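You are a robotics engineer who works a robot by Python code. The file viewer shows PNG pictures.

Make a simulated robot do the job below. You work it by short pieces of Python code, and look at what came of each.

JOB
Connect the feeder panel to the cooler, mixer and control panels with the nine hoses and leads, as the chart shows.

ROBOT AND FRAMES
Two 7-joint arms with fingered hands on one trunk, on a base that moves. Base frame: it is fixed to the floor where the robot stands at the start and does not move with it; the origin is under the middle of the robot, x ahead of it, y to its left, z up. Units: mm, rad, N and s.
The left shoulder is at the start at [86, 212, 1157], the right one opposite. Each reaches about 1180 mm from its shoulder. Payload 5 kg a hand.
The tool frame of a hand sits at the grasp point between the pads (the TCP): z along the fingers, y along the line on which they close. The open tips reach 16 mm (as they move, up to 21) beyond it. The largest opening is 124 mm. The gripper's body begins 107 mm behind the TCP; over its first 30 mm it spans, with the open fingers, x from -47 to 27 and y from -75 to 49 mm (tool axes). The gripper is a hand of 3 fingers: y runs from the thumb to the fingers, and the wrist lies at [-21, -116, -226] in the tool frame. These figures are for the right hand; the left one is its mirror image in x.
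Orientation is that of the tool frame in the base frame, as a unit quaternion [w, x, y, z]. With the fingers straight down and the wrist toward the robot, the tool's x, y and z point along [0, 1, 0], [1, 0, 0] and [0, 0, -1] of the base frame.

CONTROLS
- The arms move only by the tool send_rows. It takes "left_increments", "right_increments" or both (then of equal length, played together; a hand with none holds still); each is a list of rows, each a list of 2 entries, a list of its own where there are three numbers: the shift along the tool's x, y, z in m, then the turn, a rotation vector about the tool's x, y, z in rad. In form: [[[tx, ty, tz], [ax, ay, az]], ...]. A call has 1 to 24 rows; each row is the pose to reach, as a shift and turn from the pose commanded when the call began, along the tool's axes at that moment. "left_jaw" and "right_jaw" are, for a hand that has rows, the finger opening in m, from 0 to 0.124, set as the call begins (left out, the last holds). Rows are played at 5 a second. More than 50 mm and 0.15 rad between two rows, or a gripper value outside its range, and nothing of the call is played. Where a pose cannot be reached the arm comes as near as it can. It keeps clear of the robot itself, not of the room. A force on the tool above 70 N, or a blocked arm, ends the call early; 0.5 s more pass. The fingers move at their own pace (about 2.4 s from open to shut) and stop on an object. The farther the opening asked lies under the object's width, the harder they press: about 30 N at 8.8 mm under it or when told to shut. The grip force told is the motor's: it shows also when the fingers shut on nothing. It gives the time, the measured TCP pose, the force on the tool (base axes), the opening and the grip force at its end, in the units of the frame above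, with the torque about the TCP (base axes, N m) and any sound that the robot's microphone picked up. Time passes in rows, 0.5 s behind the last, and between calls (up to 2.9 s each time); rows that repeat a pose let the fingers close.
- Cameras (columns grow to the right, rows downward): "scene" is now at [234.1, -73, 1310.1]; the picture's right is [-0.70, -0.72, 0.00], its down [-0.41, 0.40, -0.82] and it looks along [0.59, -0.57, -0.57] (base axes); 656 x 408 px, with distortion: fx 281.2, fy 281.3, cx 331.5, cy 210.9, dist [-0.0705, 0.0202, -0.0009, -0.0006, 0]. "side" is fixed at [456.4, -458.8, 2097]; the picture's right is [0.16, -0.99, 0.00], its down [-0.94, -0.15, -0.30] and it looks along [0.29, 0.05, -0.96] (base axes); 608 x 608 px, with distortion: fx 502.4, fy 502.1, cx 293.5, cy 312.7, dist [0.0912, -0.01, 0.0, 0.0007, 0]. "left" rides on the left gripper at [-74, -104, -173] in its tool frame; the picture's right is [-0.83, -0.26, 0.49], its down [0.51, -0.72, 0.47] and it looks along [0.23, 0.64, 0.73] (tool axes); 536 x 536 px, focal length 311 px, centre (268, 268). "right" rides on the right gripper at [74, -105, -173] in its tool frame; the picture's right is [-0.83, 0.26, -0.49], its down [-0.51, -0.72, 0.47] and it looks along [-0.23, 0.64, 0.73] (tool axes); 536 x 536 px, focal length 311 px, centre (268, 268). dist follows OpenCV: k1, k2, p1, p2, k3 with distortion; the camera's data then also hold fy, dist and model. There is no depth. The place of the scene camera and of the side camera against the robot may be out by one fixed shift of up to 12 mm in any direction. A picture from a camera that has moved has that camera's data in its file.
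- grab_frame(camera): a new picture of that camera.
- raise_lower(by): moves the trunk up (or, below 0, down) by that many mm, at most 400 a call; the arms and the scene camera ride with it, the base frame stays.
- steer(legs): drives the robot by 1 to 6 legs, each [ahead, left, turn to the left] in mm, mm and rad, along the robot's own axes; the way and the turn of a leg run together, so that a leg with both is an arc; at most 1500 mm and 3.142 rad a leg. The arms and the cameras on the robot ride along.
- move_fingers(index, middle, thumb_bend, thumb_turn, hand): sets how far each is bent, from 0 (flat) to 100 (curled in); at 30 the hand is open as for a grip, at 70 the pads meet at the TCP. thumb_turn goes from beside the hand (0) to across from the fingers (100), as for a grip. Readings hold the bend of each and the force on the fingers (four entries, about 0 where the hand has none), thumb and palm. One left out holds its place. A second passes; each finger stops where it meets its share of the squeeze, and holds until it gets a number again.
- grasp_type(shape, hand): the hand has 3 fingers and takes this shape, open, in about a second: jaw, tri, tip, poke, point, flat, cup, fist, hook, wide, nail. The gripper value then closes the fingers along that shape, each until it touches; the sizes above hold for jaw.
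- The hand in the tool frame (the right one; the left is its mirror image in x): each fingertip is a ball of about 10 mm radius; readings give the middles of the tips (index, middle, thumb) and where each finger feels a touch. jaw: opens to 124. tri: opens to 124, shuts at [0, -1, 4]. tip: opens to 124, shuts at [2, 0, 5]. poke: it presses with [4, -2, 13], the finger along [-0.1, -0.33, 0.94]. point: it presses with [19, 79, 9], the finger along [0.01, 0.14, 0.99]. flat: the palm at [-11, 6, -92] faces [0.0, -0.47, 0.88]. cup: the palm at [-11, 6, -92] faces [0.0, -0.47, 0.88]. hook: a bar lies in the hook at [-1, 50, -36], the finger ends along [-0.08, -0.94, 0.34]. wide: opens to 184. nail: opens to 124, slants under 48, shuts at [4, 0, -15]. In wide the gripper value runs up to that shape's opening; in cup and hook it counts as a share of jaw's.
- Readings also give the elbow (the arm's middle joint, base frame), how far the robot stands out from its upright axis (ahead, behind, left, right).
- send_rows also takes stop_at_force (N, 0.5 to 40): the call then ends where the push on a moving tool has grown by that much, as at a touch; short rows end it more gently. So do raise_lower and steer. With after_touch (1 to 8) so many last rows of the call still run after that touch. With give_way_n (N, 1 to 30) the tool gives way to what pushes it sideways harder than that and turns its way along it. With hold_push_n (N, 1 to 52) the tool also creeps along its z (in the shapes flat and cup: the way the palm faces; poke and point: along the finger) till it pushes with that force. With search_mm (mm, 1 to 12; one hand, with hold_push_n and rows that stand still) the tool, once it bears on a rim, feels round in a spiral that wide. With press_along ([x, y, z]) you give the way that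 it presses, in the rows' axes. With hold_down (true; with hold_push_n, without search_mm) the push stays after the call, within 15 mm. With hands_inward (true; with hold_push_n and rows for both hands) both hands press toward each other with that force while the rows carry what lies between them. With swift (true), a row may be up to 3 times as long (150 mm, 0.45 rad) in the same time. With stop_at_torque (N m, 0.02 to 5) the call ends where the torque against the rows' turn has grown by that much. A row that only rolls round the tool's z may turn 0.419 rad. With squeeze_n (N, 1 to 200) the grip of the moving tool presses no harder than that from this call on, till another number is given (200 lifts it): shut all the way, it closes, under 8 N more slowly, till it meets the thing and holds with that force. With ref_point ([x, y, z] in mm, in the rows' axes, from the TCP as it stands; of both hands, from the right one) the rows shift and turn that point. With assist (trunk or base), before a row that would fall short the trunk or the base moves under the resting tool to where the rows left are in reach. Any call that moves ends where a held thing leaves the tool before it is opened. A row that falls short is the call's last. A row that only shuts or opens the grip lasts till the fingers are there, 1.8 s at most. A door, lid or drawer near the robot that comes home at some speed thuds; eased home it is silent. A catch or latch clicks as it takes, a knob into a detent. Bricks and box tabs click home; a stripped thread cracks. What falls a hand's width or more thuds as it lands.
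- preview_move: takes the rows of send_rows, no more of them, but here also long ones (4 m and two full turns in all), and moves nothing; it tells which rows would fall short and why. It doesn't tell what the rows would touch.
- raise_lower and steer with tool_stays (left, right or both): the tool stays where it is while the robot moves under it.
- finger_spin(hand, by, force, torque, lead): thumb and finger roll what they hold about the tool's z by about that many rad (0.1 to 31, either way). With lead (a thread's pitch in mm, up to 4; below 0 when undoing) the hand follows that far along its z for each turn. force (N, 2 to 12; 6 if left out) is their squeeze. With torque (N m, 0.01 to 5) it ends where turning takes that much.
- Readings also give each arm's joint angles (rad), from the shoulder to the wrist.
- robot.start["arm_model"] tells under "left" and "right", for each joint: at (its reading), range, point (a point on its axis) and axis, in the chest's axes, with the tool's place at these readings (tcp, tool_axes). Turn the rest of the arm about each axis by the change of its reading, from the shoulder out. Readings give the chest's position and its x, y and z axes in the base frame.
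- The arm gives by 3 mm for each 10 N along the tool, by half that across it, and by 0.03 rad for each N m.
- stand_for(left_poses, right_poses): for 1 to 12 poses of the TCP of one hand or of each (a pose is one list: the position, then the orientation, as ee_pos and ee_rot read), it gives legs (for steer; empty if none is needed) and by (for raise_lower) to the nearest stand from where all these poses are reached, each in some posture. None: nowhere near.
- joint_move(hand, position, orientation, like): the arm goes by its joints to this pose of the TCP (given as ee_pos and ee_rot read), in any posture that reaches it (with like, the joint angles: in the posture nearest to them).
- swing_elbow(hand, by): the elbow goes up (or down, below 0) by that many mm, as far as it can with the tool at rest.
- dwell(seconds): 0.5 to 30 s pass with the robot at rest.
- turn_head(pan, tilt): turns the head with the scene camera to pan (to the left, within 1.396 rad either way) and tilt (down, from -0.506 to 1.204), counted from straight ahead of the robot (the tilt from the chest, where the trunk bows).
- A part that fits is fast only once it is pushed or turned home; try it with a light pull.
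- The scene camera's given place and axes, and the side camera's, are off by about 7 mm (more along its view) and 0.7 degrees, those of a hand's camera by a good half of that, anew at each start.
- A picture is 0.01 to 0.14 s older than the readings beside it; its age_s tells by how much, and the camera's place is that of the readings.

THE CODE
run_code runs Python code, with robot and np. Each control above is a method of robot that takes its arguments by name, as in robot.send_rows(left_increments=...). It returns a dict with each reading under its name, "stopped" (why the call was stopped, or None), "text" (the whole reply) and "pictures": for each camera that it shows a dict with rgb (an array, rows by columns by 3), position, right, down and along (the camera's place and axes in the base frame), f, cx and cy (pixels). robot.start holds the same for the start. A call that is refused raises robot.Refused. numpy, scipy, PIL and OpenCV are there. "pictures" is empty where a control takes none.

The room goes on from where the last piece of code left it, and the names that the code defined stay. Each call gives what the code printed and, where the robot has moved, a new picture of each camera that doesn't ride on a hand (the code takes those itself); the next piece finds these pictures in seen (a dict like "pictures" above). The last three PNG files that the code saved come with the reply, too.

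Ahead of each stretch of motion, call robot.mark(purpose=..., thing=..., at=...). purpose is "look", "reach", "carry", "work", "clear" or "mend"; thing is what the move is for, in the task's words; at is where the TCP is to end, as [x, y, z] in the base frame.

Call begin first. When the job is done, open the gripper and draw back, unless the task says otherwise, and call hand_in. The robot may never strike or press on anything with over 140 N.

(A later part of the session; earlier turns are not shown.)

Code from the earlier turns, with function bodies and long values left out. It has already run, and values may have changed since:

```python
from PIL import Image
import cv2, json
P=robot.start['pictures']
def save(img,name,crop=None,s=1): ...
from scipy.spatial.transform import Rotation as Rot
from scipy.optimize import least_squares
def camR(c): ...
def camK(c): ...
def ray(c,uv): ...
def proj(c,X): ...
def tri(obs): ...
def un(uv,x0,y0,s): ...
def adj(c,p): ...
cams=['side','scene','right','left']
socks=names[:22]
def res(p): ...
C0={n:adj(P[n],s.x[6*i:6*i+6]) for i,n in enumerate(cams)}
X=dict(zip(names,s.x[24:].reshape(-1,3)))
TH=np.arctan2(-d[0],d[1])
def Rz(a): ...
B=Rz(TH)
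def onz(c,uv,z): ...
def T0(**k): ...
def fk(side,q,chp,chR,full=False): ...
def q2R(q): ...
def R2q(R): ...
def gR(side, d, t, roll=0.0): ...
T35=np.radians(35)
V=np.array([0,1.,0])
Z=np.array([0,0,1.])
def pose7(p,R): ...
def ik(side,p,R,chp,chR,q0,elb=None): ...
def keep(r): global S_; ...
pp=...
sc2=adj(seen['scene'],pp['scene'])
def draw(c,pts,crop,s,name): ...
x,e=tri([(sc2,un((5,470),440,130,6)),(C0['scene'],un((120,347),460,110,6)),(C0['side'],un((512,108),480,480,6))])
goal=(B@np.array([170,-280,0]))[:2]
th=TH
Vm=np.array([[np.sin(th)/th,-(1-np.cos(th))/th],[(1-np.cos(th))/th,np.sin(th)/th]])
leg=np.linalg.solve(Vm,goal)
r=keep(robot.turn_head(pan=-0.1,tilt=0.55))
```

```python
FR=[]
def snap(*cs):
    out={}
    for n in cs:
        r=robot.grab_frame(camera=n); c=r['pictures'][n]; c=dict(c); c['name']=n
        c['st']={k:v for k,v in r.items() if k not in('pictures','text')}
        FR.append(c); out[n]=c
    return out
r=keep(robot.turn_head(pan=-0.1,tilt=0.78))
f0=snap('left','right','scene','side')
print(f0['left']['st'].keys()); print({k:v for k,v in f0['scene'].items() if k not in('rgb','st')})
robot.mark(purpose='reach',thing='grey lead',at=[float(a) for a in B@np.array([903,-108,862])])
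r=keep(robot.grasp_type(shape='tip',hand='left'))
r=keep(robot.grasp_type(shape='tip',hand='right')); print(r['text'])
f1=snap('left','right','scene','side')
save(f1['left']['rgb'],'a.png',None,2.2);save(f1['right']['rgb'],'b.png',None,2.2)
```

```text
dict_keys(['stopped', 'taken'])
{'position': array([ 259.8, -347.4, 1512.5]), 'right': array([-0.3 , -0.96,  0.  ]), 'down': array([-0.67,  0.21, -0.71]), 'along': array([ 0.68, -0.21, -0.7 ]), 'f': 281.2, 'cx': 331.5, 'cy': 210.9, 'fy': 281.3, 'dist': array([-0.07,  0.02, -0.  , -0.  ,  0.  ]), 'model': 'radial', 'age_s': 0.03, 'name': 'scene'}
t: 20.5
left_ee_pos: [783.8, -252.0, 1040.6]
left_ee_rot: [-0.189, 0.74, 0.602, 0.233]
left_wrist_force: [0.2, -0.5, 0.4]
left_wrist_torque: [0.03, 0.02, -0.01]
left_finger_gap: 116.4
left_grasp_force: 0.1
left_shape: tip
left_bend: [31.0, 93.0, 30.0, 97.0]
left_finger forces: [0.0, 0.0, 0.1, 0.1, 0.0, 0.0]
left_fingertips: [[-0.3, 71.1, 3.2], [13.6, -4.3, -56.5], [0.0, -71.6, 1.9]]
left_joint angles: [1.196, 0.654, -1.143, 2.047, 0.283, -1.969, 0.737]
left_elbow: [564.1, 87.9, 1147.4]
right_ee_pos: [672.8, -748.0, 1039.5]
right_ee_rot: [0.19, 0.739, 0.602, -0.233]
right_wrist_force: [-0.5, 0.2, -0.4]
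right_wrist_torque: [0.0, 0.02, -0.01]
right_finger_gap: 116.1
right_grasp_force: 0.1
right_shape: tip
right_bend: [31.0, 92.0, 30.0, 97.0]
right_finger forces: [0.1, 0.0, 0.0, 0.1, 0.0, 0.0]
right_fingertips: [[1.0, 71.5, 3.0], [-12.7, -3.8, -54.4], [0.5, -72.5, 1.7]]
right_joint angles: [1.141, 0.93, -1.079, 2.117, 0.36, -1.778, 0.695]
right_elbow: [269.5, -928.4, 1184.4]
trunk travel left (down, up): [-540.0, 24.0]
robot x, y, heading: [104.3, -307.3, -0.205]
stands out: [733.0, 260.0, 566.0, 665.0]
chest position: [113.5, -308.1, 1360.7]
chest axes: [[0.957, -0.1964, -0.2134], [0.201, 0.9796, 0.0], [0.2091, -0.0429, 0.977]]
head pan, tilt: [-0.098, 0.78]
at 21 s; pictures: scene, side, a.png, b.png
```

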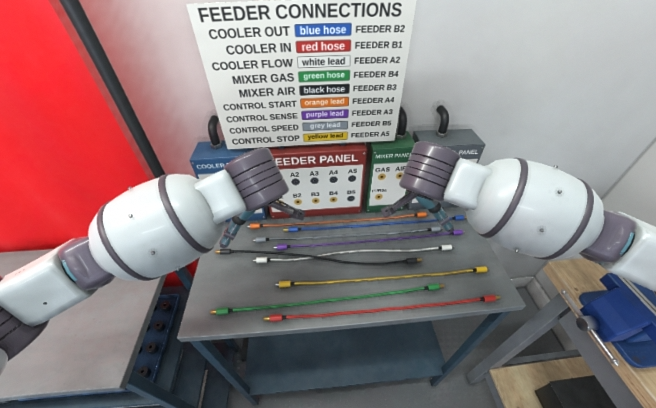

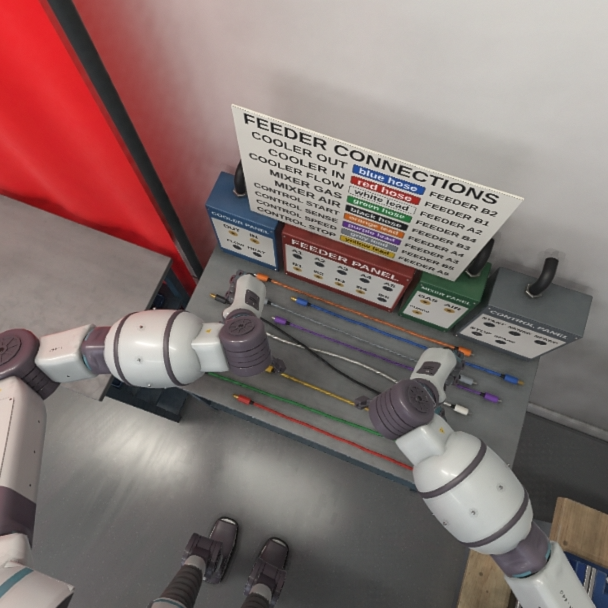

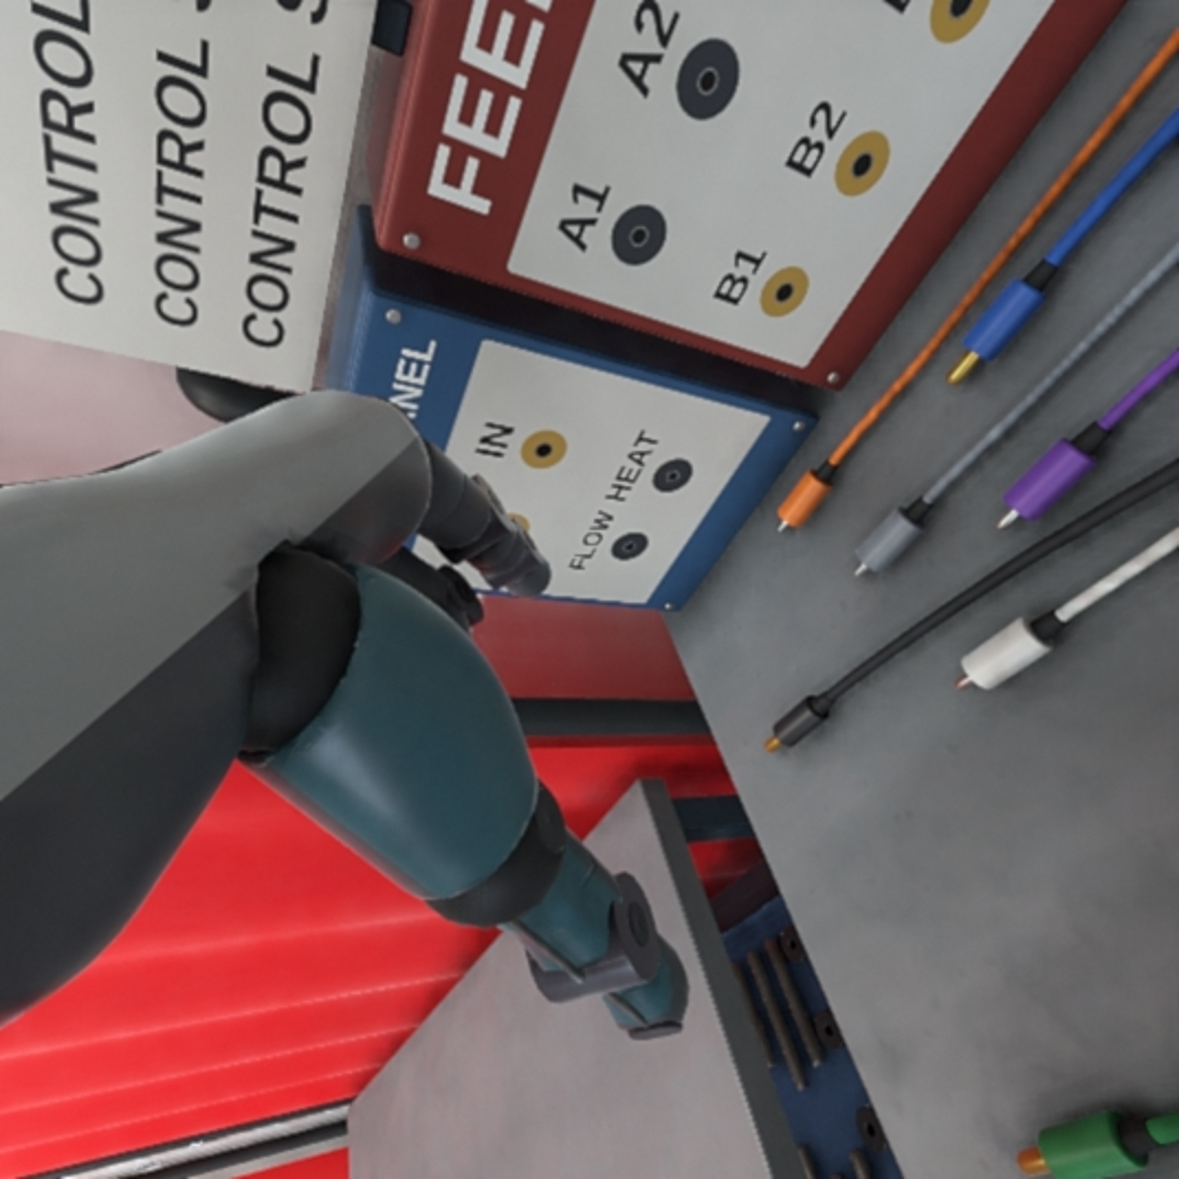

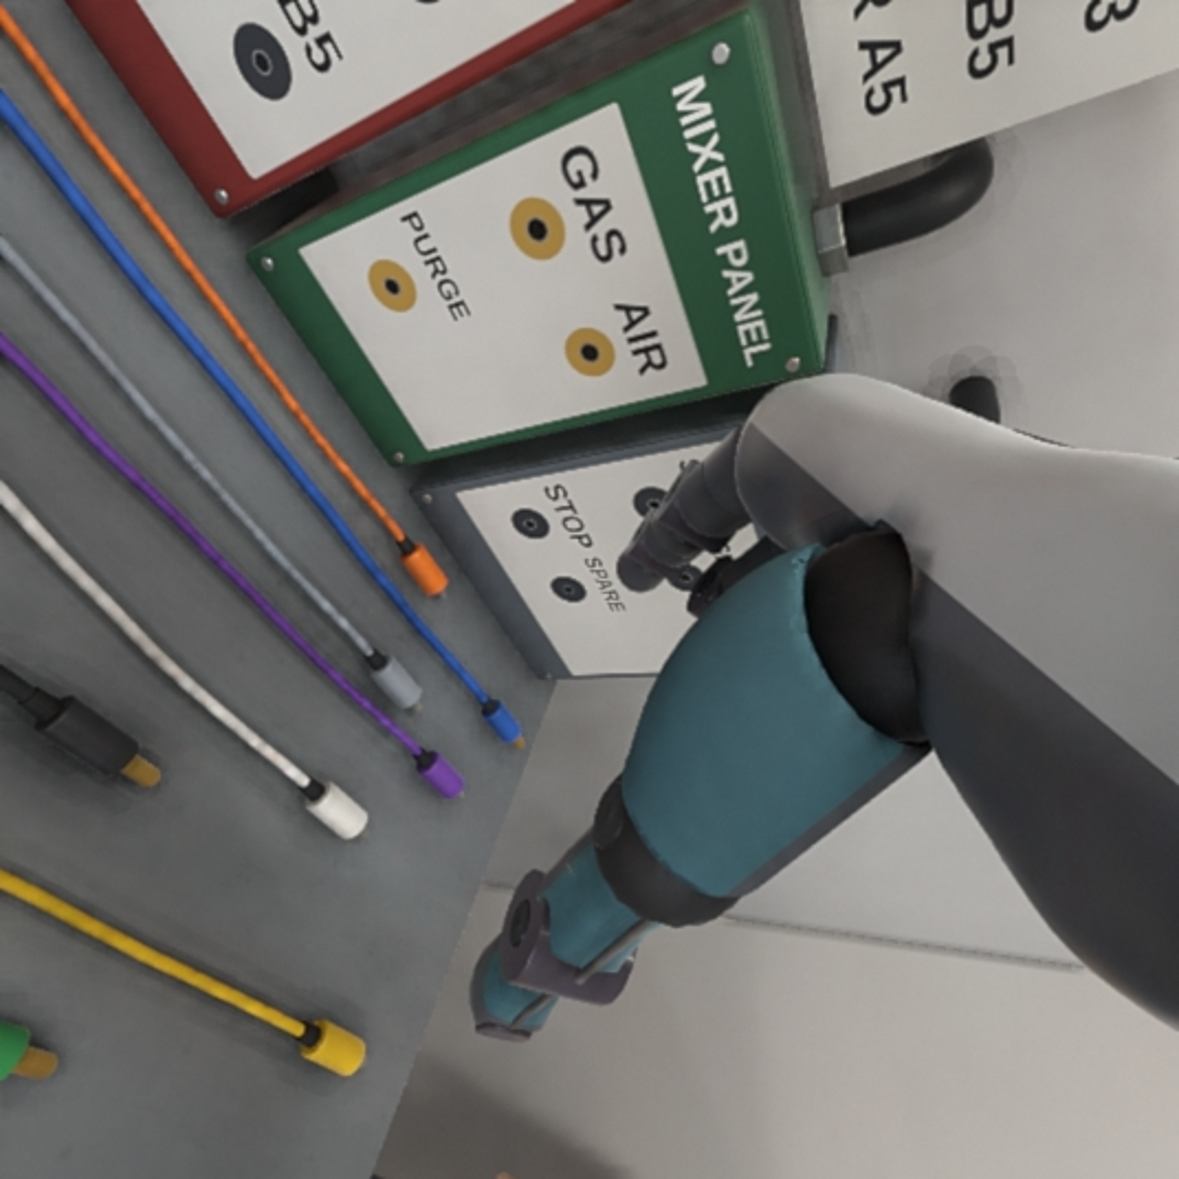

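```python
from scipy.ndimage import map_coordinates, gaussian_filter
SK={k:(B.T@X[k]) for k in socks}
UP='OUT IN A1 A2 A3 A4 A5 GAS AIR START SENSE SPEED'.split()
def samp(c,Pb):
    sh=Pb.shape[:-1]; uv=proj(c,Pb.reshape(-1,3)@B.T)
    im=c['rgb'].astype(float)
    return np.stack([map_coordinates(im[...,i],[uv[:,1],uv[:,0]],order=1,cval=np.nan) for i in range(3)],-1).reshape(*sh,3)
def findring(c,p,sr=8):
    # centre of the socket ring near bench point p; returns pixel, radius, rms, share
    q=(B@p-c['position'])@camR(c)
    if q[2]<60: return None
    uv=proj(c,B@p)[0]; h,w=c['rgb'].shape[:2]
    if not(10<uv[0]<w-10 and 10<uv[1]<h-10): return None
    g=np.arange(-26,26.01,.5); gv,gz=np.meshgrid(g,g)
    im=samp(c,p+gv[...,None]*V+gz[...,None]*Z)[...,2]
    im=np.nan_to_num(im,nan=np.nanmedian(im))
    rr=np.hypot(*np.meshgrid(np.arange(-16,16.01,.5),np.arange(-16,16.01,.5)))
    k=(rr>13.5)*(rr<16)/((rr>13.5)*(rr<16)).sum()-(rr<11)/(rr<11).sum()
    m=cv2.matchTemplate(im.astype(np.float32),k.astype(np.float32),cv2.TM_CCORR)
    o=np.arange(-10,10.01,.5); m[np.hypot(*np.meshgrid(o,o))>sr]=-999
    i,j=np.unravel_index(m.argmax(),m.shape); cv_,cz=o[j],o[i]
    if m.max()<35: return None
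    an=np.linspace(0,2*np.pi,48,endpoint=False); rs=np.arange(8.5,16.01,.25)
    for it in range(2):
        pts=p+(cv_+rs[None]*np.cos(an)[:,None])[...,None]*V+(cz+rs[None]*np.sin(an)[:,None])[...,None]*Z
        pr=samp(c,pts)[...,2]
        lo=np.nanmedian(pr[:,:4]); hi=np.nanmedian(pr[:,-4:])
        ok=(np.abs(pr[:,:4].mean(1)-lo)<.25*(hi-lo))&(np.abs(pr[:,-4:].mean(1)-hi)<.25*(hi-lo))
        if ok.sum()<20: return None
        fr=np.clip((pr-lo)/(hi-lo),0,1); re=rs[-1]+.125-fr.sum(1)*.25
        A=np.c_[np.cos(an),np.sin(an),np.ones(48)][ok]; s_=least_squares(lambda x:A@x-re[ok],[0,0,12],loss='soft_l1',f_scale=.2)
        cv_+=s_.x[0]; cz+=s_.x[1]
    pc=p+cv_*V+cz*Z
    return proj(c,B@pc)[0],s_.x[2],float(np.std(s_.fun)),ok.mean(),np.array([cv_,cz])
for n in cams: P[n]['name']=n
frames0=[P[n] for n in cams]
for c in frames0+FR:
    cc=adj(c,pp[c['name']]); out=[]
    for k in socks:
        f=findring(cc,SK[k])
        if f: out.append(f"{k}:{f[4][0]:.1f},{f[4][1]:.1f} r{f[1]:.1f} e{f[2]:.2f} {f[3]:.1f}")
    print(c['name'],' | '.join(out))
```

```text
side OUT:1.1,-2.0 r12.0 e0.45 1.0 | IN:0.9,-0.9 r12.1 e0.38 0.9 | FLOW:0.5,-1.7 r12.1 e0.36 0.9 | HEAT:0.6,-1.1 r12.1 e0.33 1.0 | A1:1.2,-2.6 r12.0 e0.21 0.9 | A2:0.3,-2.5 r12.0 e0.21 0.9 | A3:0.5,-1.0 r12.0 e0.24 1.0 | A4:0.1,-1.8 r12.1 e0.21 1.0 | A5:-0.0,-2.9 r12.0 e0.32 1.0 | B1:0.5,-1.9 r11.8 e0.51 0.8 | B2:0.4,-2.5 r11.9 e0.41 0.9 | B3:0.1,-1.7 r12.0 e0.44 0.9 | B4:0.1,-1.3 r11.9 e0.34 0.9 | B5:0.4,-2.2 r12.0 e0.34 0.9 | GAS:-0.2,-1.5 r12.0 e0.35 1.0 | AIR:-0.4,-0.6 r12.0 e0.33 1.0 | PURGE:-0.4,-1.8 r12.1 e0.43 0.9 | START:0.0,-0.5 r12.0 e0.28 1.0 | SENSE:-0.3,-0.7 r12.1 e0.33 1.0 | SPEED:-0.3,-1.2 r12.0 e0.39 1.0 | STOP:-0.5,-2.3 r12.2 e0.32 0.9 | SPARE:0.4,-0.9 r11.9 e0.32 1.0
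scene OUT:-0.2,-0.5 r12.0 e0.09 1.0 | IN:-0.1,-0.4 r12.0 e0.09 1.0 | FLOW:-0.9,0.3 r11.8 e0.16 1.0 | HEAT:-0.5,-0.1 r11.8 e0.17 1.0 | A1:0.2,-0.1 r11.8 e0.21 1.0 | A2:-0.2,-0.6 r11.9 e0.18 1.0 | A3:0.3,0.2 r11.8 e0.16 1.0 | A4:-0.2,-0.2 r11.9 e0.14 1.0 | A5:-0.3,-0.1 r12.0 e0.19 1.0 | B1:-0.2,0.0 r12.0 e0.13 1.0 | B2:0.1,0.1 r11.9 e0.20 1.0 | B3:-0.3,-0.9 r12.0 e0.17 1.0 | B4:-0.5,0.2 r12.0 e0.10 1.0 | B5:0.1,-0.0 r11.8 e0.15 1.0 | GAS:0.1,0.3 r12.0 e0.19 1.0 | AIR:-0.3,0.3 r11.9 e0.29 1.0 | PURGE:-1.0,0.0 r12.0 e0.19 1.0 | START:0.4,0.6 r11.9 e0.17 1.0 | SENSE:0.1,0.4 r11.9 e0.25 1.0 | SPEED:-0.0,0.6 r12.0 e0.23 1.0 | STOP:-0.4,-0.1 r11.9 e0.17 1.0 | SPARE:0.4,0.5 r12.0 e0.33 1.0
right OUT:0.4,-0.6 r11.9 e0.12 1.0 | IN:0.1,-0.4 r11.9 e0.09 1.0 | FLOW:0.0,-0.3 r11.7 e0.22 1.0 | HEAT:0.2,-0.5 r11.7 e0.17 1.0 | A1:0.4,-0.6 r11.5 e0.19 1.0 | A2:-0.2,-0.6 r11.5 e0.26 1.0 | A3:-0.3,-0.3 r11.5 e0.25 1.0 | A4:-0.4,-0.4 r11.4 e0.20 1.0 | A5:-0.2,-0.8 r11.5 e0.15 1.0 | B1:-0.0,-0.6 r11.9 e0.18 1.0 | B2:0.1,-0.5 r11.9 e0.18 1.0 | B3:-0.3,-1.3 r11.9 e0.11 1.0 | B4:-0.3,-0.5 r11.9 e0.14 1.0 | B5:0.3,-0.7 r11.6 e0.27 1.0
left OUT:0.3,-0.4 r11.9 e0.13 1.0 | IN:0.1,-0.6 r11.9 e0.07 1.0 | FLOW:0.1,0.2 r11.6 e0.20 1.0 | HEAT:0.1,-0.4 r11.6 e0.18 1.0
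left IN:-1.2,3.8 r11.8 e0.07 1.0 | FLOW:-1.7,4.6 r11.5 e0.20 1.0 | HEAT:-1.1,4.0 r11.6 e0.13 1.0 | A1:-0.2,2.9 r11.8 e0.06 1.0 | A2:-0.8,2.3 r12.0 e0.05 1.0 | B1:-0.5,2.9 r11.7 e0.08 1.0 | B2:-0.4,2.4 r11.9 e0.08 1.0
right B5:-3.2,-1.9 r11.9 e0.07 1.0 | GAS:-3.2,-1.5 r12.0 e0.03 1.0 | AIR:-3.5,-1.4 r11.9 e0.09 1.0 | PURGE:-3.9,-2.0 r11.9 e0.05 1.0 | STOP:-3.1,-2.5 r11.6 e0.14 1.0 | SPARE:-2.3,-1.8 r11.6 e0.18 1.0
scene A2:1.1,-2.1 r12.0 e0.25 1.0 | A3:1.5,-1.3 r12.0 e0.20 1.0 | A4:0.6,-2.1 r11.9 e0.23 1.0 | A5:0.8,-2.5 r11.9 e0.14 1.0 | B2:1.2,-2.1 r12.1 e0.15 1.0 | B3:0.9,-2.4 r12.0 e0.18 1.0 | B4:0.4,-2.0 r11.9 e0.16 1.0 | B5:0.9,-2.2 r11.9 e0.26 1.0 | GAS:0.6,-1.4 r12.0 e0.12 1.0 | AIR:-0.2,-1.3 r12.2 e0.24 0.6 | PURGE:-0.2,-2.3 r12.2 e0.15 1.0
side OUT:1.0,-1.8 r12.0 e0.37 1.0 | IN:0.7,-0.7 r12.2 e0.39 0.9 | FLOW:0.4,-1.8 r12.1 e0.37 1.0 | HEAT:0.7,-1.2 r12.1 e0.32 1.0 | A1:1.2,-2.5 r12.0 e0.20 0.9 | A2:0.5,-2.4 r11.9 e0.19 0.9 | A3:0.6,-0.9 r12.0 e0.21 1.0 | A4:0.1,-1.7 r12.1 e0.22 1.0 | A5:0.0,-2.8 r12.0 e0.32 1.0 | B1:0.4,-1.7 r11.9 e0.58 0.9 | B2:0.4,-2.4 r11.9 e0.41 1.0 | B3:0.0,-1.8 r12.0 e0.44 0.9 | B4:0.3,-1.4 r11.9 e0.36 0.9 | B5:0.3,-2.2 r12.0 e0.32 0.9 | GAS:-0.2,-1.2 r12.0 e0.33 1.0 | AIR:-0.5,-0.4 r12.1 e0.34 1.0 | PURGE:-0.4,-1.9 r12.1 e0.49 0.9 | START:0.1,-0.3 r12.1 e0.28 1.0 | SENSE:-0.4,-0.5 r12.1 e0.31 1.0 | SPEED:-0.3,-1.1 r12.1 e0.38 1.0 | STOP:-0.5,-2.5 r12.1 e0.34 0.9 | SPARE:0.2,-0.9 r12.0 e0.33 1.0
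left IN:-1.2,3.8 r11.8 e0.08 1.0 | FLOW:-1.6,4.6 r11.5 e0.20 1.0 | HEAT:-1.0,4.0 r11.6 e0.13 1.0 | A1:-0.1,2.9 r11.8 e0.06 1.0 | A2:-0.8,2.3 r12.0 e0.05 1.0 | B1:-0.5,2.9 r11.7 e0.08 1.0 | B2:-0.4,2.4 r11.9 e0.08 1.0
right B5:-3.1,-1.9 r11.9 e0.07 1.0 | GAS:-3.1,-1.5 r12.0 e0.03 1.0 | AIR:-3.4,-1.4 r11.9 e0.08 1.0 | PURGE:-3.8,-2.0 r11.9 e0.05 1.0 | START:-2.3,-1.5 r11.5 e0.15 0.5 | STOP:-3.0,-2.5 r11.6 e0.14 1.0 | SPARE:-2.2,-1.8 r11.6 e0.17 1.0
scene A2:1.1,-2.0 r12.0 e0.24 1.0 | A3:1.5,-1.3 r12.0 e0.21 1.0 | A4:0.6,-2.0 r11.9 e0.23 1.0 | A5:0.8,-2.4 r11.9 e0.12 1.0 | B2:1.2,-2.0 r12.1 e0.15 1.0 | B3:1.0,-2.3 r12.0 e0.18 1.0 | B4:0.4,-2.0 r11.9 e0.18 1.0 | B5:0.9,-2.1 r11.9 e0.24 1.0 | GAS:0.6,-1.4 r12.0 e0.11 1.0 | AIR:-0.1,-1.2 r12.2 e0.24 0.6 | PURGE:-0.3,-2.3 r12.2 e0.20 1.0
side OUT:1.0,-1.8 r12.0 e0.41 1.0 | IN:0.6,-0.7 r12.2 e0.38 0.9 | FLOW:0.4,-1.8 r12.1 e0.36 1.0 | HEAT:0.6,-1.3 r12.0 e0.33 1.0 | A1:1.2,-2.6 r11.9 e0.20 0.9 | A2:0.4,-2.4 r12.0 e0.21 0.9 | A3:0.5,-0.9 r12.0 e0.18 0.9 | A4:0.1,-1.7 r12.1 e0.22 1.0 | A5:0.1,-2.7 r12.1 e0.29 1.0 | B1:0.3,-1.5 r11.9 e0.54 0.9 | B2:0.4,-2.4 r11.9 e0.41 0.9 | B3:-0.0,-1.8 r12.0 e0.45 0.9 | B4:0.2,-1.4 r11.9 e0.39 0.9 | B5:0.4,-2.2 r12.1 e0.33 0.9 | GAS:-0.2,-1.2 r12.0 e0.33 1.0 | AIR:-0.5,-0.4 r12.1 e0.33 1.0 | PURGE:-0.3,-1.9 r12.1 e0.47 0.9 | START:0.1,-0.4 r12.0 e0.27 1.0 | SENSE:-0.4,-0.5 r12.1 e0.31 1.0 | SPEED:-0.3,-1.0 r12.0 e0.39 1.0 | STOP:-0.6,-2.5 r12.1 e0.37 0.9 | SPARE:0.2,-0.9 r12.0 e0.32 1.0
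at 21 s; pictures: none, as the robot has not moved
```

```python
GRID=dict(OUT=(0,0,1),IN=(0,1,1),FLOW=(0,0,0),HEAT=(0,1,0),GAS=(2,0,1),AIR=(2,1,1),PURGE=(2,0,0),START=(3,0,1),SENSE=(3,1,1),SPEED=(3,2,1),STOP=(3,0,0),SPARE=(3,1,0))
for i in range(5): GRID['A%d'%(i+1)]=(1,i,1); GRID['B%d'%(i+1)]=(1,i,0)
GP=np.array([994.4,0,-5.3,-171.3,-485,-632.6,922.,56,80.])  # u, yaw, 4 panel v, z, pitch, row
def sockpos(k,g=None):
    g=GP if g is None else g
    a,i,j=GRID[k]; v=g[2+a]-g[7]*i
    return np.array([g[0]-g[1]*(v+380),v,g[6]+g[8]*j])
for c in frames0: c['pre']=True
CAL=[]   # frames used for calibration: (frame, {socket:(pixel,sigma)})
def addcal(c,sr=8):
    cc=adj(c,pp[c['name']]); o={}
    for k in socks:
        f=findring(cc,sockpos(k),sr)
        if f and f[3]>.75 and abs(f[1]-11.9)<.6 and f[2]<.6: o[k]=f[0]
    if len(o)>=2: CAL.append((c,o))
    return list(o)
for c in frames0+[f1[n] for n in('left','right','scene')]: addcal(c)
def premove(c,o):
    if not c.get('pre'): return c
    R=Rz(o[2]); d=dict(c); d['position']=R@c['position']+[o[0],o[1],0]
    for k in('right','down','along'): d[k]=R@c[k]
    return d
PRE=np.zeros(3)
def bundle(verbose=True):
    global GP,pp,PRE
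    n=len(CAL)
    def f(x):
        r=[]; g=x[24:33]
        for i,(c,o) in enumerate(CAL):
            j=cams.index(c['name']); e=x[36+6*i:42+6*i]
            cc=adj(premove(c,x[33:36]),x[6*j:6*j+6]+e)
            uv=proj(cc,np.array([sockpos(k,g) for k in o])@B.T)
            r+=list((uv-np.array(list(o.values()))).ravel()/0.12)
            r+=list(e[:3]/0.35)+list(e[3:]/0.0012)
        for j in range(4):
            s=(8,0.009) if j<2 else (2.5,0.005)
            r+=list(x[6*j:6*j+3]/s[0])+list(x[6*j+3:6*j+6]/s[1])
        r+=[x[33]/3,x[34]/3,x[35]/.003,(g[7]-56)/.05,(g[8]-80)/.1]
        return np.array(r)
    x0=np.r_[np.concatenate([pp[k] for k in cams]),GP,PRE,np.zeros(6*n)]
    xs=np.r_[np.tile([1,1,1,.002,.002,.002],4),1,.002,np.ones(7),1,1,.002,np.tile([1,1,1,.002,.002,.002],n)]
    s=least_squares(f,x0,x_scale=xs,loss='soft_l1',f_scale=2,max_nfev=25)
    sd_=np.sqrt(np.diag(np.linalg.inv(s.jac.T@s.jac)))
    pp={k:s.x[6*j:6*j+6] for j,k in enumerate(cams)}; GP=s.x[24:33]; PRE=s.x[33:36]
    if verbose:
        print('rms',np.sqrt(np.mean(s.fun**2)))
        for j,k in enumerate(cams): print(k,pp[k][:3],np.degrees(pp[k][3:]),'+-',sd_[6*j:6*j+3],np.degrees(sd_[6*j+3:6*j+6]))
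        print('grid',GP,np.degrees(GP[1]),'+-',sd_[24:33]); print('pre',PRE[:2],np.degrees(PRE[2]))
        for i in range(n): print(CAL[i][0]['name'],len(CAL[i][1]),s.x[36+6*i:39+6*i],np.degrees(s.x[39+6*i:42+6*i]))
bundle()
def cal(c):
    if c['name']=='side': c=dict(c); c['pre']=True
    return adj(premove(c,PRE),pp[c['name']])
def topview(c,u0,u1,v0,v1,z,s=4):
    uu=np.arange(u1,u0,-1/s); vv=np.arange(v1,v0,-1/s); gv,gu=np.meshgrid(vv,uu)
    return np.nan_to_num(samp(cal(c),np.stack([gu,gv,np.full_like(gu,z)],-1))).astype(np.uint8)
def grid(im,u1,v1,s,step=20):
    im=im.copy()
    for v in range(int(v1//step*step),int(v1-im.shape[1]/s),-step):
        x=int((v1-v)*s); im[::6,x]=(255,255,0); cv2.putText(im,str(v),(x+2,12),0,.4,(255,255,0))
    for u in range(int(u1//step*step),int(u1-im.shape[0]/s),-step):
        y=int((u1-u)*s); im[y,::6]=(255,255,0); cv2.putText(im,str(u),(0,y-2),0,.4,(255,255,0))
    return im
Image.fromarray(grid(topview(f1['left'],800,1000,-250,30,858,5),1000,30,5)).save('a.png')
Image.fromarray(grid(topview(f1['right'],760,1000,-790,-510,858,5),1000,-510,5)).save('b.png')
```

```text
rms 0.39389547587534063
side [-0.17 -6.17 -4.71] [-0.17 -0.34  0.18] +- [2.06 2.46 1.51] [0.11 0.11 0.16]
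scene [-4.76 -8.22 -0.33] [0.27 0.19 0.53] +- [2.08 2.31 1.5 ] [0.13 0.15 0.11]
right [ 0.29  1.59 -0.66] [-0.31  0.34 -0.3 ] +- [1.42 1.47 1.2 ] [0.11 0.1  0.11]
left [ 3.88 -1.6  -2.47] [-0.3   0.05  0.29] +- [1.32 1.34 1.43] [0.13 0.1  0.12]
grid [ 993.18   -0.     -9.37 -175.09 -488.98 -635.92  922.5    56.     79.99] -0.1999127585228834 +- [1.53 0.   1.17 1.15 1.17 1.21 1.2  0.04 0.08]
pre [0.9  1.34] -0.050665202106102786
side 22 [-0.   -0.01 -0.01] [-0.   -0.01  0.  ]
scene 22 [-0.04  0.03 -0.05] [-0.02 -0.01  0.  ]
right 14 [-0.03  0.05  0.05] [-0.03  0.   -0.02]
left 4 [ 0.01 -0.05 -0.02] [ 0.01 -0.    0.  ]
left 7 [ 0.05  0.02 -0.02] [-0.02  0.    0.01]
right 6 [ 0.03 -0.02 -0.06] [0.02 0.01 0.01]
scene 10 [ 0.03 -0.04  0.05] [0.02 0.01 0.01]
at 21 s; pictures: a.png, b.png
```

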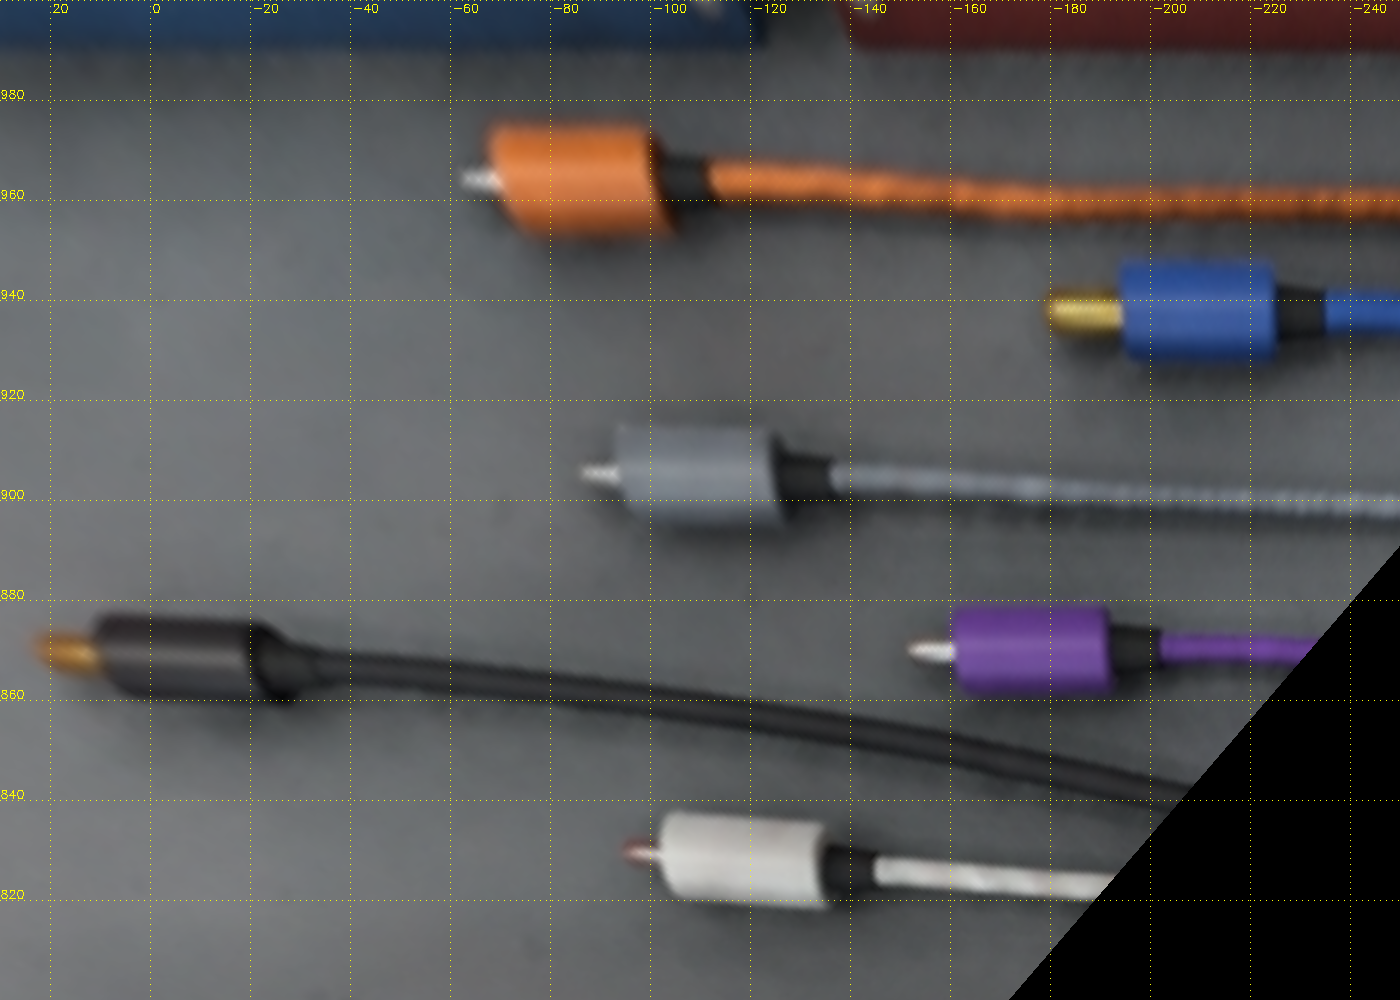

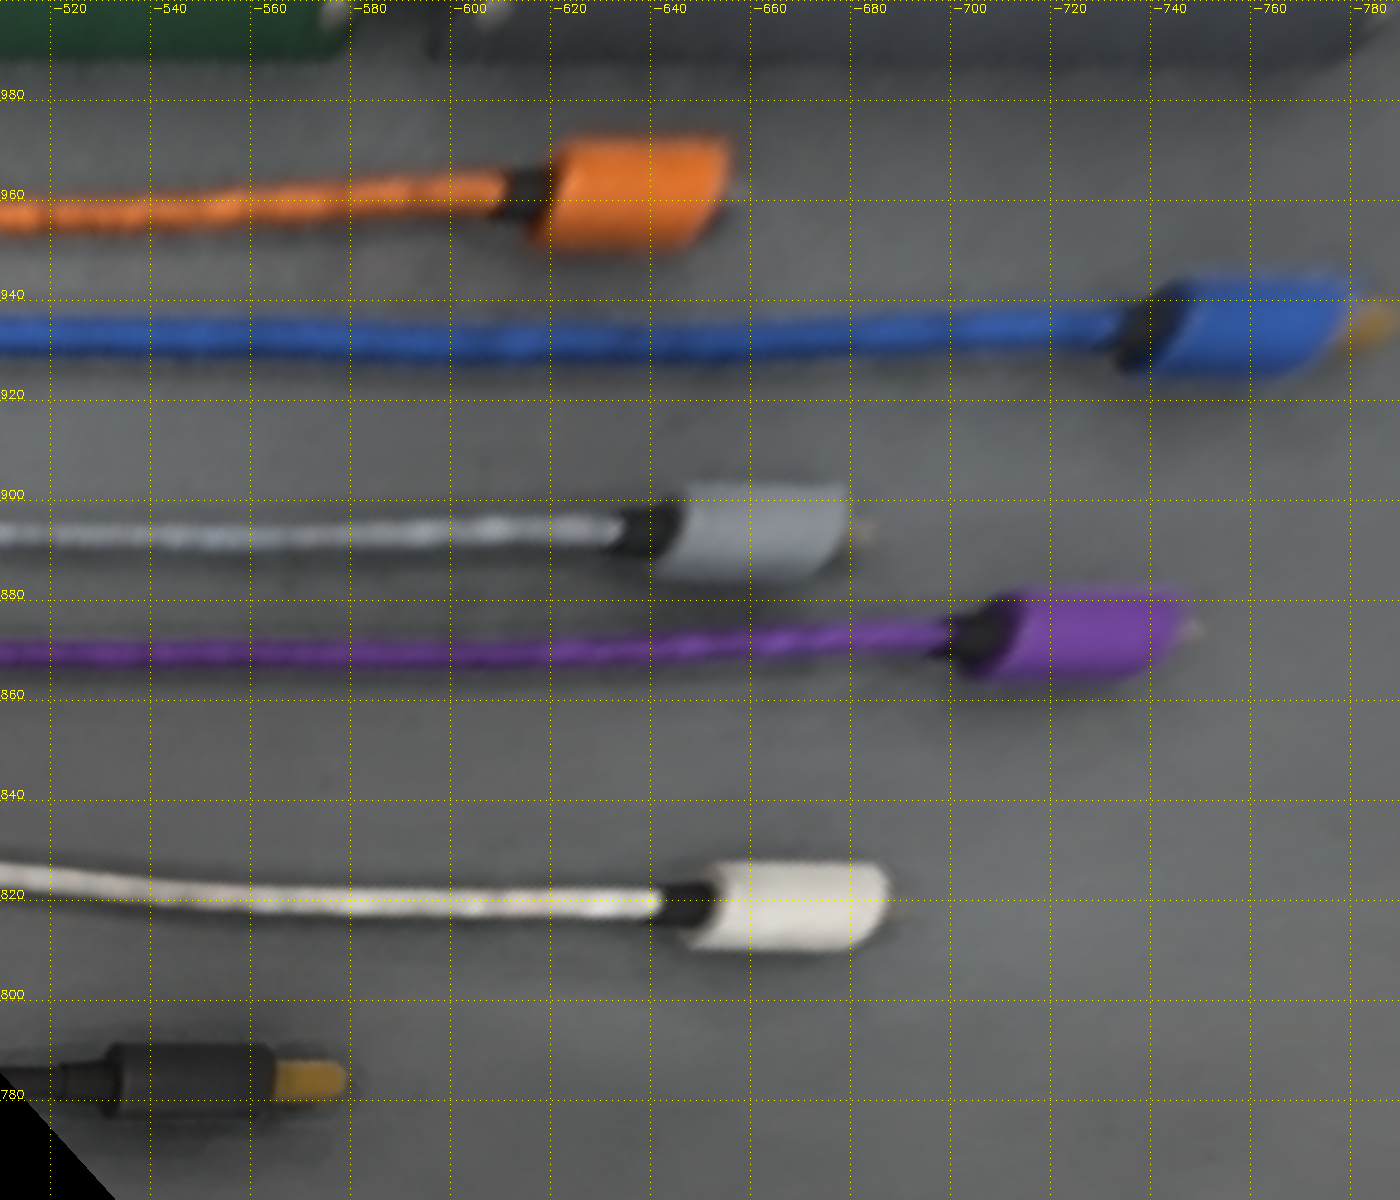

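```python
from scipy.optimize import minimize
DIM=dict(lead=dict(rb=8.5,L=30.,rr=4.2,Lr=10.,rp=2.,Lp=10.),hose=dict(rb=7.5,L=30.,rr=4.8,Lr=10.,rp=3.5,Lp=14.))
KIND=dict(gy='lead',pu='lead',wh='lead',ye='lead',**{'or':'lead'},bl='hose',bk='hose',gr='hose',re='hose')
def cyls(D): return [(-D['L'],0,D['rb']),(-D['L']-D['Lr'],-D['L'],D['rr']),(0,D['Lp'],D['rp'])]
def edges(co,p,d,D):
    # co camera centre, p front face centre, d tip direction (bench frame); returns points, tangents, visibility
    w=co-p; a=w@d; wp=w-a*d; dist=np.linalg.norm(wp); e1=wp/dist; e2=np.cross(d,e1)
    Pn=[];Tn=[];part=[]
    for i,(s0,s1,r) in enumerate(cyls(D)):
        ph=np.arccos(min(r/dist,1)); n=(14,5,5)[i]
        ss=np.linspace(s0+1,s1-1,n)
        for sg in(1,-1):
            Pn.append(p+ss[:,None]*d+r*(np.cos(ph)*e1+sg*np.sin(ph)*e2)); Tn.append(np.tile(d,(n,1))); part+=[i]*n
        for s_ in([s0,s1],[s0],[s1])[i]:
            m=(28,12,6)[i]; an=(np.arange(m)+.5)*2*np.pi/m; rr_=r*(1,.9,.6)[i]
            Pn.append(p+s_*d+rr_*(np.cos(an)[:,None]*e1+np.sin(an)[:,None]*e2)); Tn.append(-np.sin(an)[:,None]*e1+np.cos(an)[:,None]*e2); part+=[3+i]*m
    return np.concatenate(Pn),np.concatenate(Tn),np.array(part)
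def visible(co,p,d,D,Pn):
    dv=co-Pn; dv/=np.linalg.norm(dv,axis=1)[:,None]
    Q=Pn[:,None]+np.arange(.7,60,.7)[None,:,None]*dv[:,None]-p
    s_=Q@d; rad=np.linalg.norm(Q-s_[...,None]*d,axis=-1); hid=np.zeros(len(Pn),bool)
    for s0,s1,r in cyls(D)+[(-60,-40,2.8)]: hid|=((s_>s0+.05)&(s_<s1-.05)&(rad<r-.15)).any(1)
    return ~hid
def prep(c,sig=.6):
    key='g%g'%sig
    if key not in c:
        im=np.sqrt(c['rgb'].astype(float)+8)*16
        c[key]=(gaussian_filter(im,(sig,sig,0),order=(0,1,0)),gaussian_filter(im,(sig,sig,0),order=(1,0,0)))
    return c[key]
def escore(c,cc,p,d,D,vis,sig=.6):
    co=B.T@cc['position']; Pn,Tn,part=edges(co,p,d,D); Pn=Pn[vis];Tn=Tn[vis]
    uv=proj(cc,Pn@B.T); t=proj(cc,(Pn+.3*Tn)@B.T)-uv; t/=np.linalg.norm(t,axis=1)[:,None]+1e-9
    gx,gy=prep(c,sig)
    g=np.stack([map_coordinates(gx[...,i],[uv[:,1],uv[:,0]],order=1)*-t[:,1]+map_coordinates(gy[...,i],[uv[:,1],uv[:,0]],order=1)*t[:,0] for i in range(3)],1)
    return np.sqrt(np.linalg.norm(g,axis=1)+2).sum()
def dirv(yaw,pit=0): return np.array([np.cos(yaw)*np.cos(pit),np.sin(yaw)*np.cos(pit),np.sin(pit)])
def getvis(c,cc,p,d,D,mask=None):
    co=B.T@cc['position']; Pn,_,part=edges(co,p,d,D); vis=visible(co,p,d,D,Pn)
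    if mask is not None:
        uv=np.round(proj(cc,Pn@B.T)).astype(int).clip(0,535); vis&=~mask[uv[:,1],uv[:,0]]
    return vis
ZT=849.5
def fit_table(c,cen,yaw,kind,rng=5,mask=None,D=None):
    D=D or DIM[kind]; cc=cal(c); z=ZT+D['rb']
    def pd(x): d=dirv(x[2]/20); return np.array([x[0],x[1],z])+d*D['L']/2,d
    x=np.array([cen[0],cen[1],yaw*20]); vis=getvis(c,cc,*pd(x),D,mask)
    if rng:
        G=[x+[a,b,0] for a in np.arange(-rng,rng+.1,1.25) for b in np.arange(-rng,rng+.1,1.25)]
        x=max(G,key=lambda x:escore(c,cc,*pd(x),D,vis,1.))
    for sig in(1.,.6):
        vis=getvis(c,cc,*pd(x),D,mask)
        s=minimize(lambda x:-escore(c,cc,*pd(x),D,vis,sig),x,method='Nelder-Mead',options=dict(initial_simplex=np.vstack([x,x+np.eye(3)*.8]),xatol=.02,fatol=.02)); x=s.x
    return pd(x)+(-s.fun/vis.sum(),)
def overlay(c,p,d,D,half=32,s=7,mask=None,extra=()):
    cc=cal(c); co=B.T@cc['position']; Pn,_,_=edges(co,p,d,D); vis=getvis(c,cc,p,d,D,mask)
    ctr=np.round(proj(cc,B@(p-12*d))[0]).astype(int); x0,y0=ctr-half
    im=np.array(Image.fromarray(c['rgb']).crop((x0,y0,x0+2*half,y0+2*half)).resize((2*half*s,2*half*s),Image.BICUBIC))
    im=(255*(im/255.)**.75).astype(np.uint8)
    for q,vv in zip(proj(cc,Pn@B.T),vis):
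        if vv: cv2.circle(im,(int((q[0]-x0+.5)*s),int((q[1]-y0+.5)*s)),1,(0,255,255),-1)
    for e in extra:
        q=proj(cc,B@e)[0]; cv2.drawMarker(im,(int((q[0]-x0+.5)*s),int((q[1]-y0+.5)*s)),(255,0,0),cv2.MARKER_CROSS,9)
    return im
def sheet(ims,name,n=3):
    h=max(i.shape[0] for i in ims); w=max(i.shape[1] for i in ims); R_=(len(ims)+n-1)//n
    o=np.zeros((R_*h,min(n,len(ims))*w,3),np.uint8)
    for i,m in enumerate(ims): o[i//n*h:i//n*h+m.shape[0],i%n*w:i%n*w+m.shape[1]]=m
    Image.fromarray(o).save(name)
PL={};ims=[]
for k,cen in dict(orL=(964,-85),blL=(938,-209),gyL=(905,-109),puL=(870,-176),whL=(828,-119),bkL=(868,-8),orR=(961,-635),blR=(934,-758),gyR=(894,-659),puR=(873,-724),whR=(819,-667),bkR=(784,-548)).items():
    c=f1['left' if k[2]=='L' else 'right']; kind=KIND[k[:2]]
    p,d,sc_=fit_table(c,cen,np.pi/2*(1 if k[2]=='L' else -1),kind,2.5); PL[k]=(p,d)
    print(k,p-15*d,np.degrees(np.arctan2(d[1],d[0])).round(1),round(sc_,2)); ims.append(overlay(c,p,d,DIM[kind],half=36,s=5))
sheet(ims,'a.png',4)
```

```text
orL [963.54 -88.56 858.  ] 88.7 5.06
blL [ 938.45 -210.06  857.  ] 87.7 4.32
gyL [ 904.74 -112.2   858.  ] 88.5 4.22
puL [ 869.86 -177.43  858.  ] 90.3 4.12
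whL [ 827.75 -121.34  858.  ] 86.4 5.29
bkL [868.3   -8.97 857.  ] 86.7 5.73
orR [ 961.14 -633.33  858.  ] -90.2 4.78
blR [ 935.14 -755.83  857.  ] -90.2 4.61
gyR [ 893.3 -656.2  858. ] -89.7 4.15
puR [ 873.16 -721.96  858.  ] -88.7 4.16
whR [ 818.72 -663.86  858.  ] -89.9 5.52
bkR [ 784.04 -547.39  857.  ] -89.6 4.11
at 21 s; pictures: a.png
```

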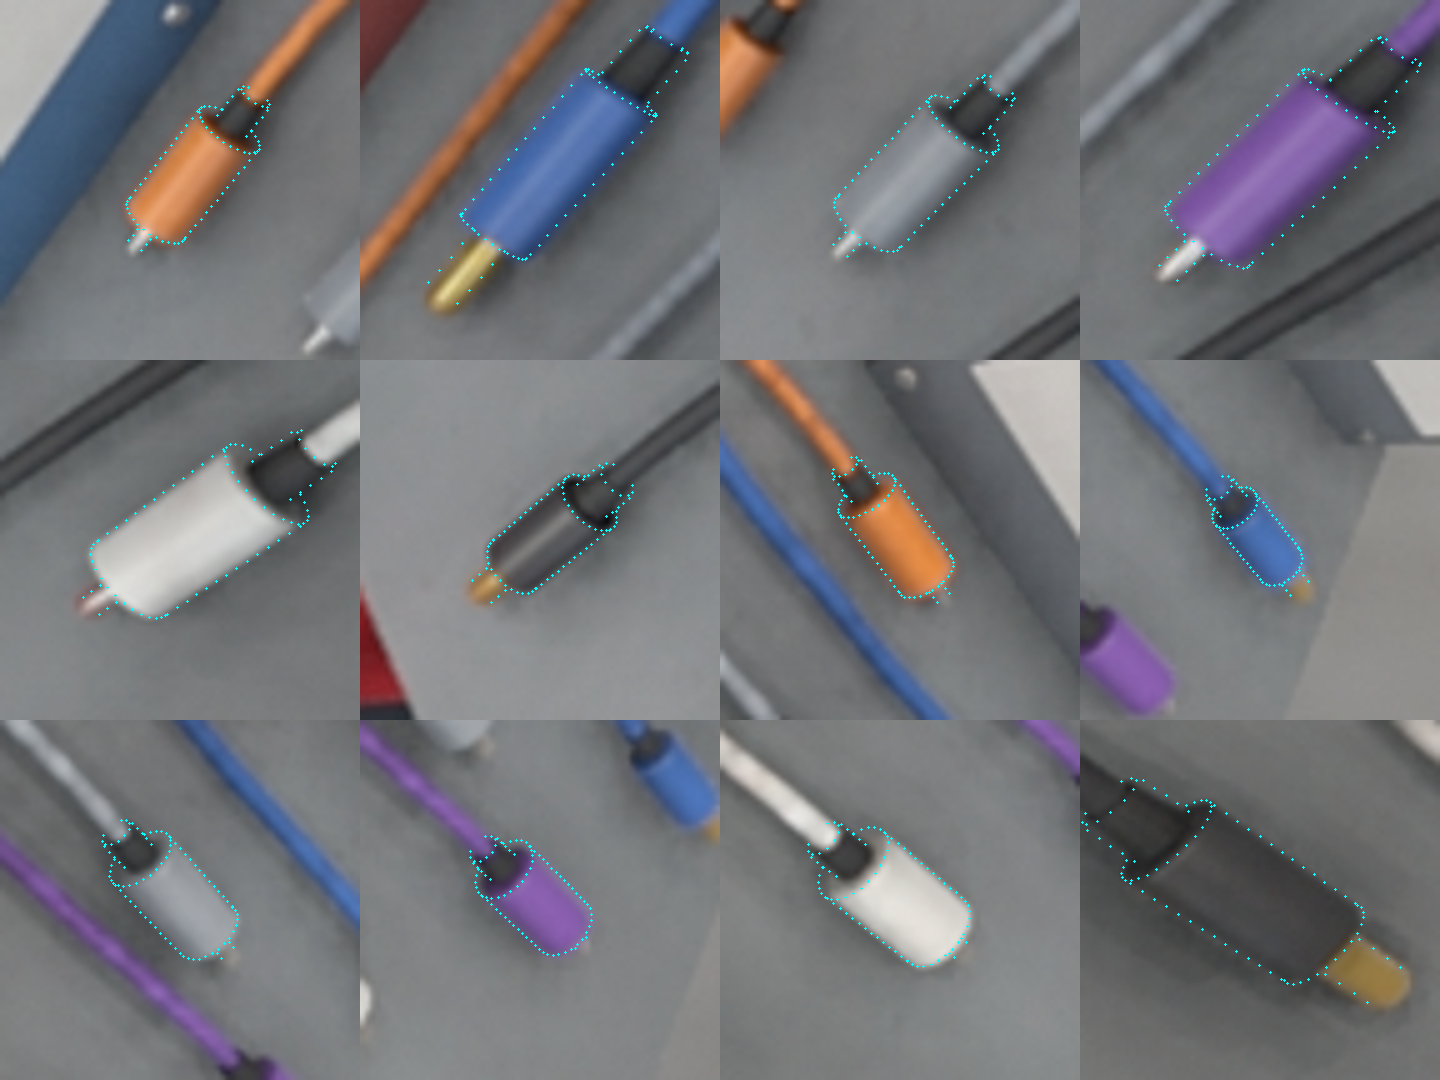

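```python
from scipy.spatial.transform import Slerp
PIN={'left':np.array([-1.,0,6.]),'right':np.array([1.,0,6.])}
def cur(side,st=None):
    st=st or S_
    return B.T@np.array(st[side+'_ee_pos'],float),B.T@q2R(st[side+'_ee_rot'])
def curR(side):
    # finer orientation from the hand camera's axes
    return cur(side)[1]
def densify(p0,R0,wps,rad):
    ps=[p0]+[np.array(w[0],float) for w in wps]; Rs=[R0]+[w[1] for w in wps]
    sl=Slerp(np.arange(len(ps)),Rot.from_matrix(np.array(Rs)))
    n=200*len(wps); t=np.linspace(0,len(wps),n+1)
    Pp=np.stack([np.interp(t,np.arange(len(ps)),np.array(ps)[:,i]) for i in range(3)],1)
    if rad and len(wps)>1:
        w=int(200*rad); pad=np.vstack([2*Pp[0]-Pp[w:0:-1],Pp,2*Pp[-1]-Pp[-2:-w-2:-1]])
        Pp=np.stack([np.convolve(pad[:,i],np.ones(2*w+1)/(2*w+1),'valid') for i in range(3)],1)
    return Pp,sl(t)
def plan(paths,step=38.,rstep=.125,rad=.25,ease=True,nmin=2):
    # paths: side -> list of (tcp position, orientation) in the bench frame; equal counts for both hands
    Dn={s:densify(*cur(s),w,rad) for s,w in paths.items()}
    cost=np.max([np.maximum(np.linalg.norm(np.diff(Pp,axis=0),axis=1)/step,(Rr[:-1].inv()*Rr[1:]).magnitude()/rstep) for Pp,Rr in Dn.values()],0)
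    cs=np.r_[0,np.cumsum(cost+1e-9)]; tot=cs[-1]
    n=max(nmin,int(np.ceil(tot+(1.3 if ease else 0))))
    w=np.ones(n)
    if ease and n>=4: w[0]=.6; w[-1]=.35; w[-2]=.75
    f=np.cumsum(w)/w.sum()*tot; idx=np.clip(np.searchsorted(cs,f-1e-9),0,len(cs)-1); idx[-1]=len(cs)-1
    return {s:[(Pp[i],Rr[i].as_matrix()) for i in idx] for s,(Pp,Rr) in Dn.items()}
def torows(base,poses):
    p0,R0=base
    return [[[float(a) for a in R0.T@(p-p0)/1000],[float(a) for a in Rot.from_matrix(R0.T@R).as_rotvec()]] for p,R in poses]
def brief(r,sides=('left','right')):
    print('t',r['t'],'stopped',r['stopped'],{k:r[k] for k in r if 'sound' in k or 'heard' in k})
    for l in r['text'].split('\n'):
        if not any(l.startswith(a) for a in('t:','left_','right_','trunk travel','robot x','stands out','chest','head pan')): print('  >>',l)
    for s in sides:
        p,R=cur(s,r); print(' ',s,'pinch',p+R@PIN[s],'F',B.T@r[s+'_wrist_force'],'gap',r[s+'_finger_gap'],'grip',r[s+'_grasp_force'],'ff',r[s+'_finger forces'],'elb',np.round(B.T@r[s+'_elbow']),'q',np.array(r[s+'_joint angles']))
def check(poses):
    n=len(next(iter(poses.values()))); ok=True
    idx=np.unique(np.round(np.linspace(0,n-1,min(n,24))).astype(int))
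    r=robot.preview_move(**{s+'_increments':torows(cur(s),[w[i] for i in idx]) for s,w in poses.items()})
    return r['text']
def play(poses,jaw={},quiet=False,**kw):
    n=len(next(iter(poses.values()))); base={s:cur(s) for s in poses}
    k=int(np.ceil(n/24)); cuts=np.round(np.linspace(0,n,k+1)).astype(int)
    for a,b in zip(cuts[:-1],cuts[1:]):
        args={s+'_increments':torows(base[s],w[a:b]) for s,w in poses.items()}
        if a==0: args.update({s+'_jaw':float(j)/1000 for s,j in jaw.items()})
        r=keep(robot.send_rows(**args,**kw))
        if r['stopped']: break
        base={s:w[b-1] for s,w in poses.items()}
    if not quiet: brief(r,list(poses))
    return r
def at_pinch(side,pt,R): return (np.array(pt,float)-R@PIN[side],R)
def mark(purpose,thing,p): robot.mark(purpose=purpose,thing=thing,at=[float(a) for a in B@np.array(p)])
SG=-18.5
def grasp_pose(side,p,d,h,t=T35,roll=0):
    pt=p+SG*d; pt=np.array([pt[0],pt[1],ZT+h]); return at_pinch(side,pt,gR(side,d,t,roll))
ps=plan({'left':[grasp_pose('left',*PL['gyL'],55)],'right':[grasp_pose('right',*PL['gyR'],55)]})
print(len(ps['left']),check(ps))
mark('reach','grey lead',grasp_pose('left',*PL['gyL'],11)[0])
r=play(ps,jaw=dict(left=28,right=28))
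print(r['left_fingertips'],r['right_fingertips'],r['chest position'])
f2=snap('left','right')
save(f2['left']['rgb'],'a.png',None,2.2);save(f2['right']['rgb'],'b.png',None,2.2)
```

```text
6 every row is in reach
left fingertips at the last pose, as now bent (base frame): [[928.0, -324.0, 907.0], [850.0, -330.0, 963.0], [789.0, -291.0, 908.0]]
right fingertips at the last pose, as now bent (base frame): [[802.0, -843.0, 907.0], [733.0, -806.0, 964.0], [661.0, -814.0, 909.0]]
t 25.2 stopped None {}
  >> left joints allow a turn about the tool's z of: [3.84, -0.698]
  >> right joints allow a turn about the tool's z of: [1.047, -3.84]
  left pinch [ 907.65 -116.96  901.01] F [0.52 0.42 0.7 ] gap 28.8 grip 0.0 ff [0.0, 0.0, 0.1, 0.0, 0.0, 0.0] elb [ 543.  144. 1103.] q [ 1.13  0.5  -1.23  1.68  0.16 -1.68  0.75]
  right pinch [ 892.61 -654.79  905.02] F [-0.01  0.51  0.2 ] gap 27.6 grip 0.1 ff [0.0, 0.0, 0.0, 0.1, 0.0, 0.1] elb [ 453. -839. 1152.] q [ 1.04  0.9  -1.13  1.8   0.25 -1.45  0.69]
[[-2.0, 20.8, 3.8], [13.6, -4.3, -56.5], [0.0, -21.6, 2.7]] [[2.4, 20.8, 4.2], [-13.7, -4.5, -57.2], [0.4, -23.1, 3.2]] [113.2, -308.1, 1361.0]
at 25 s; pictures: scene, side, a.png, b.png
```

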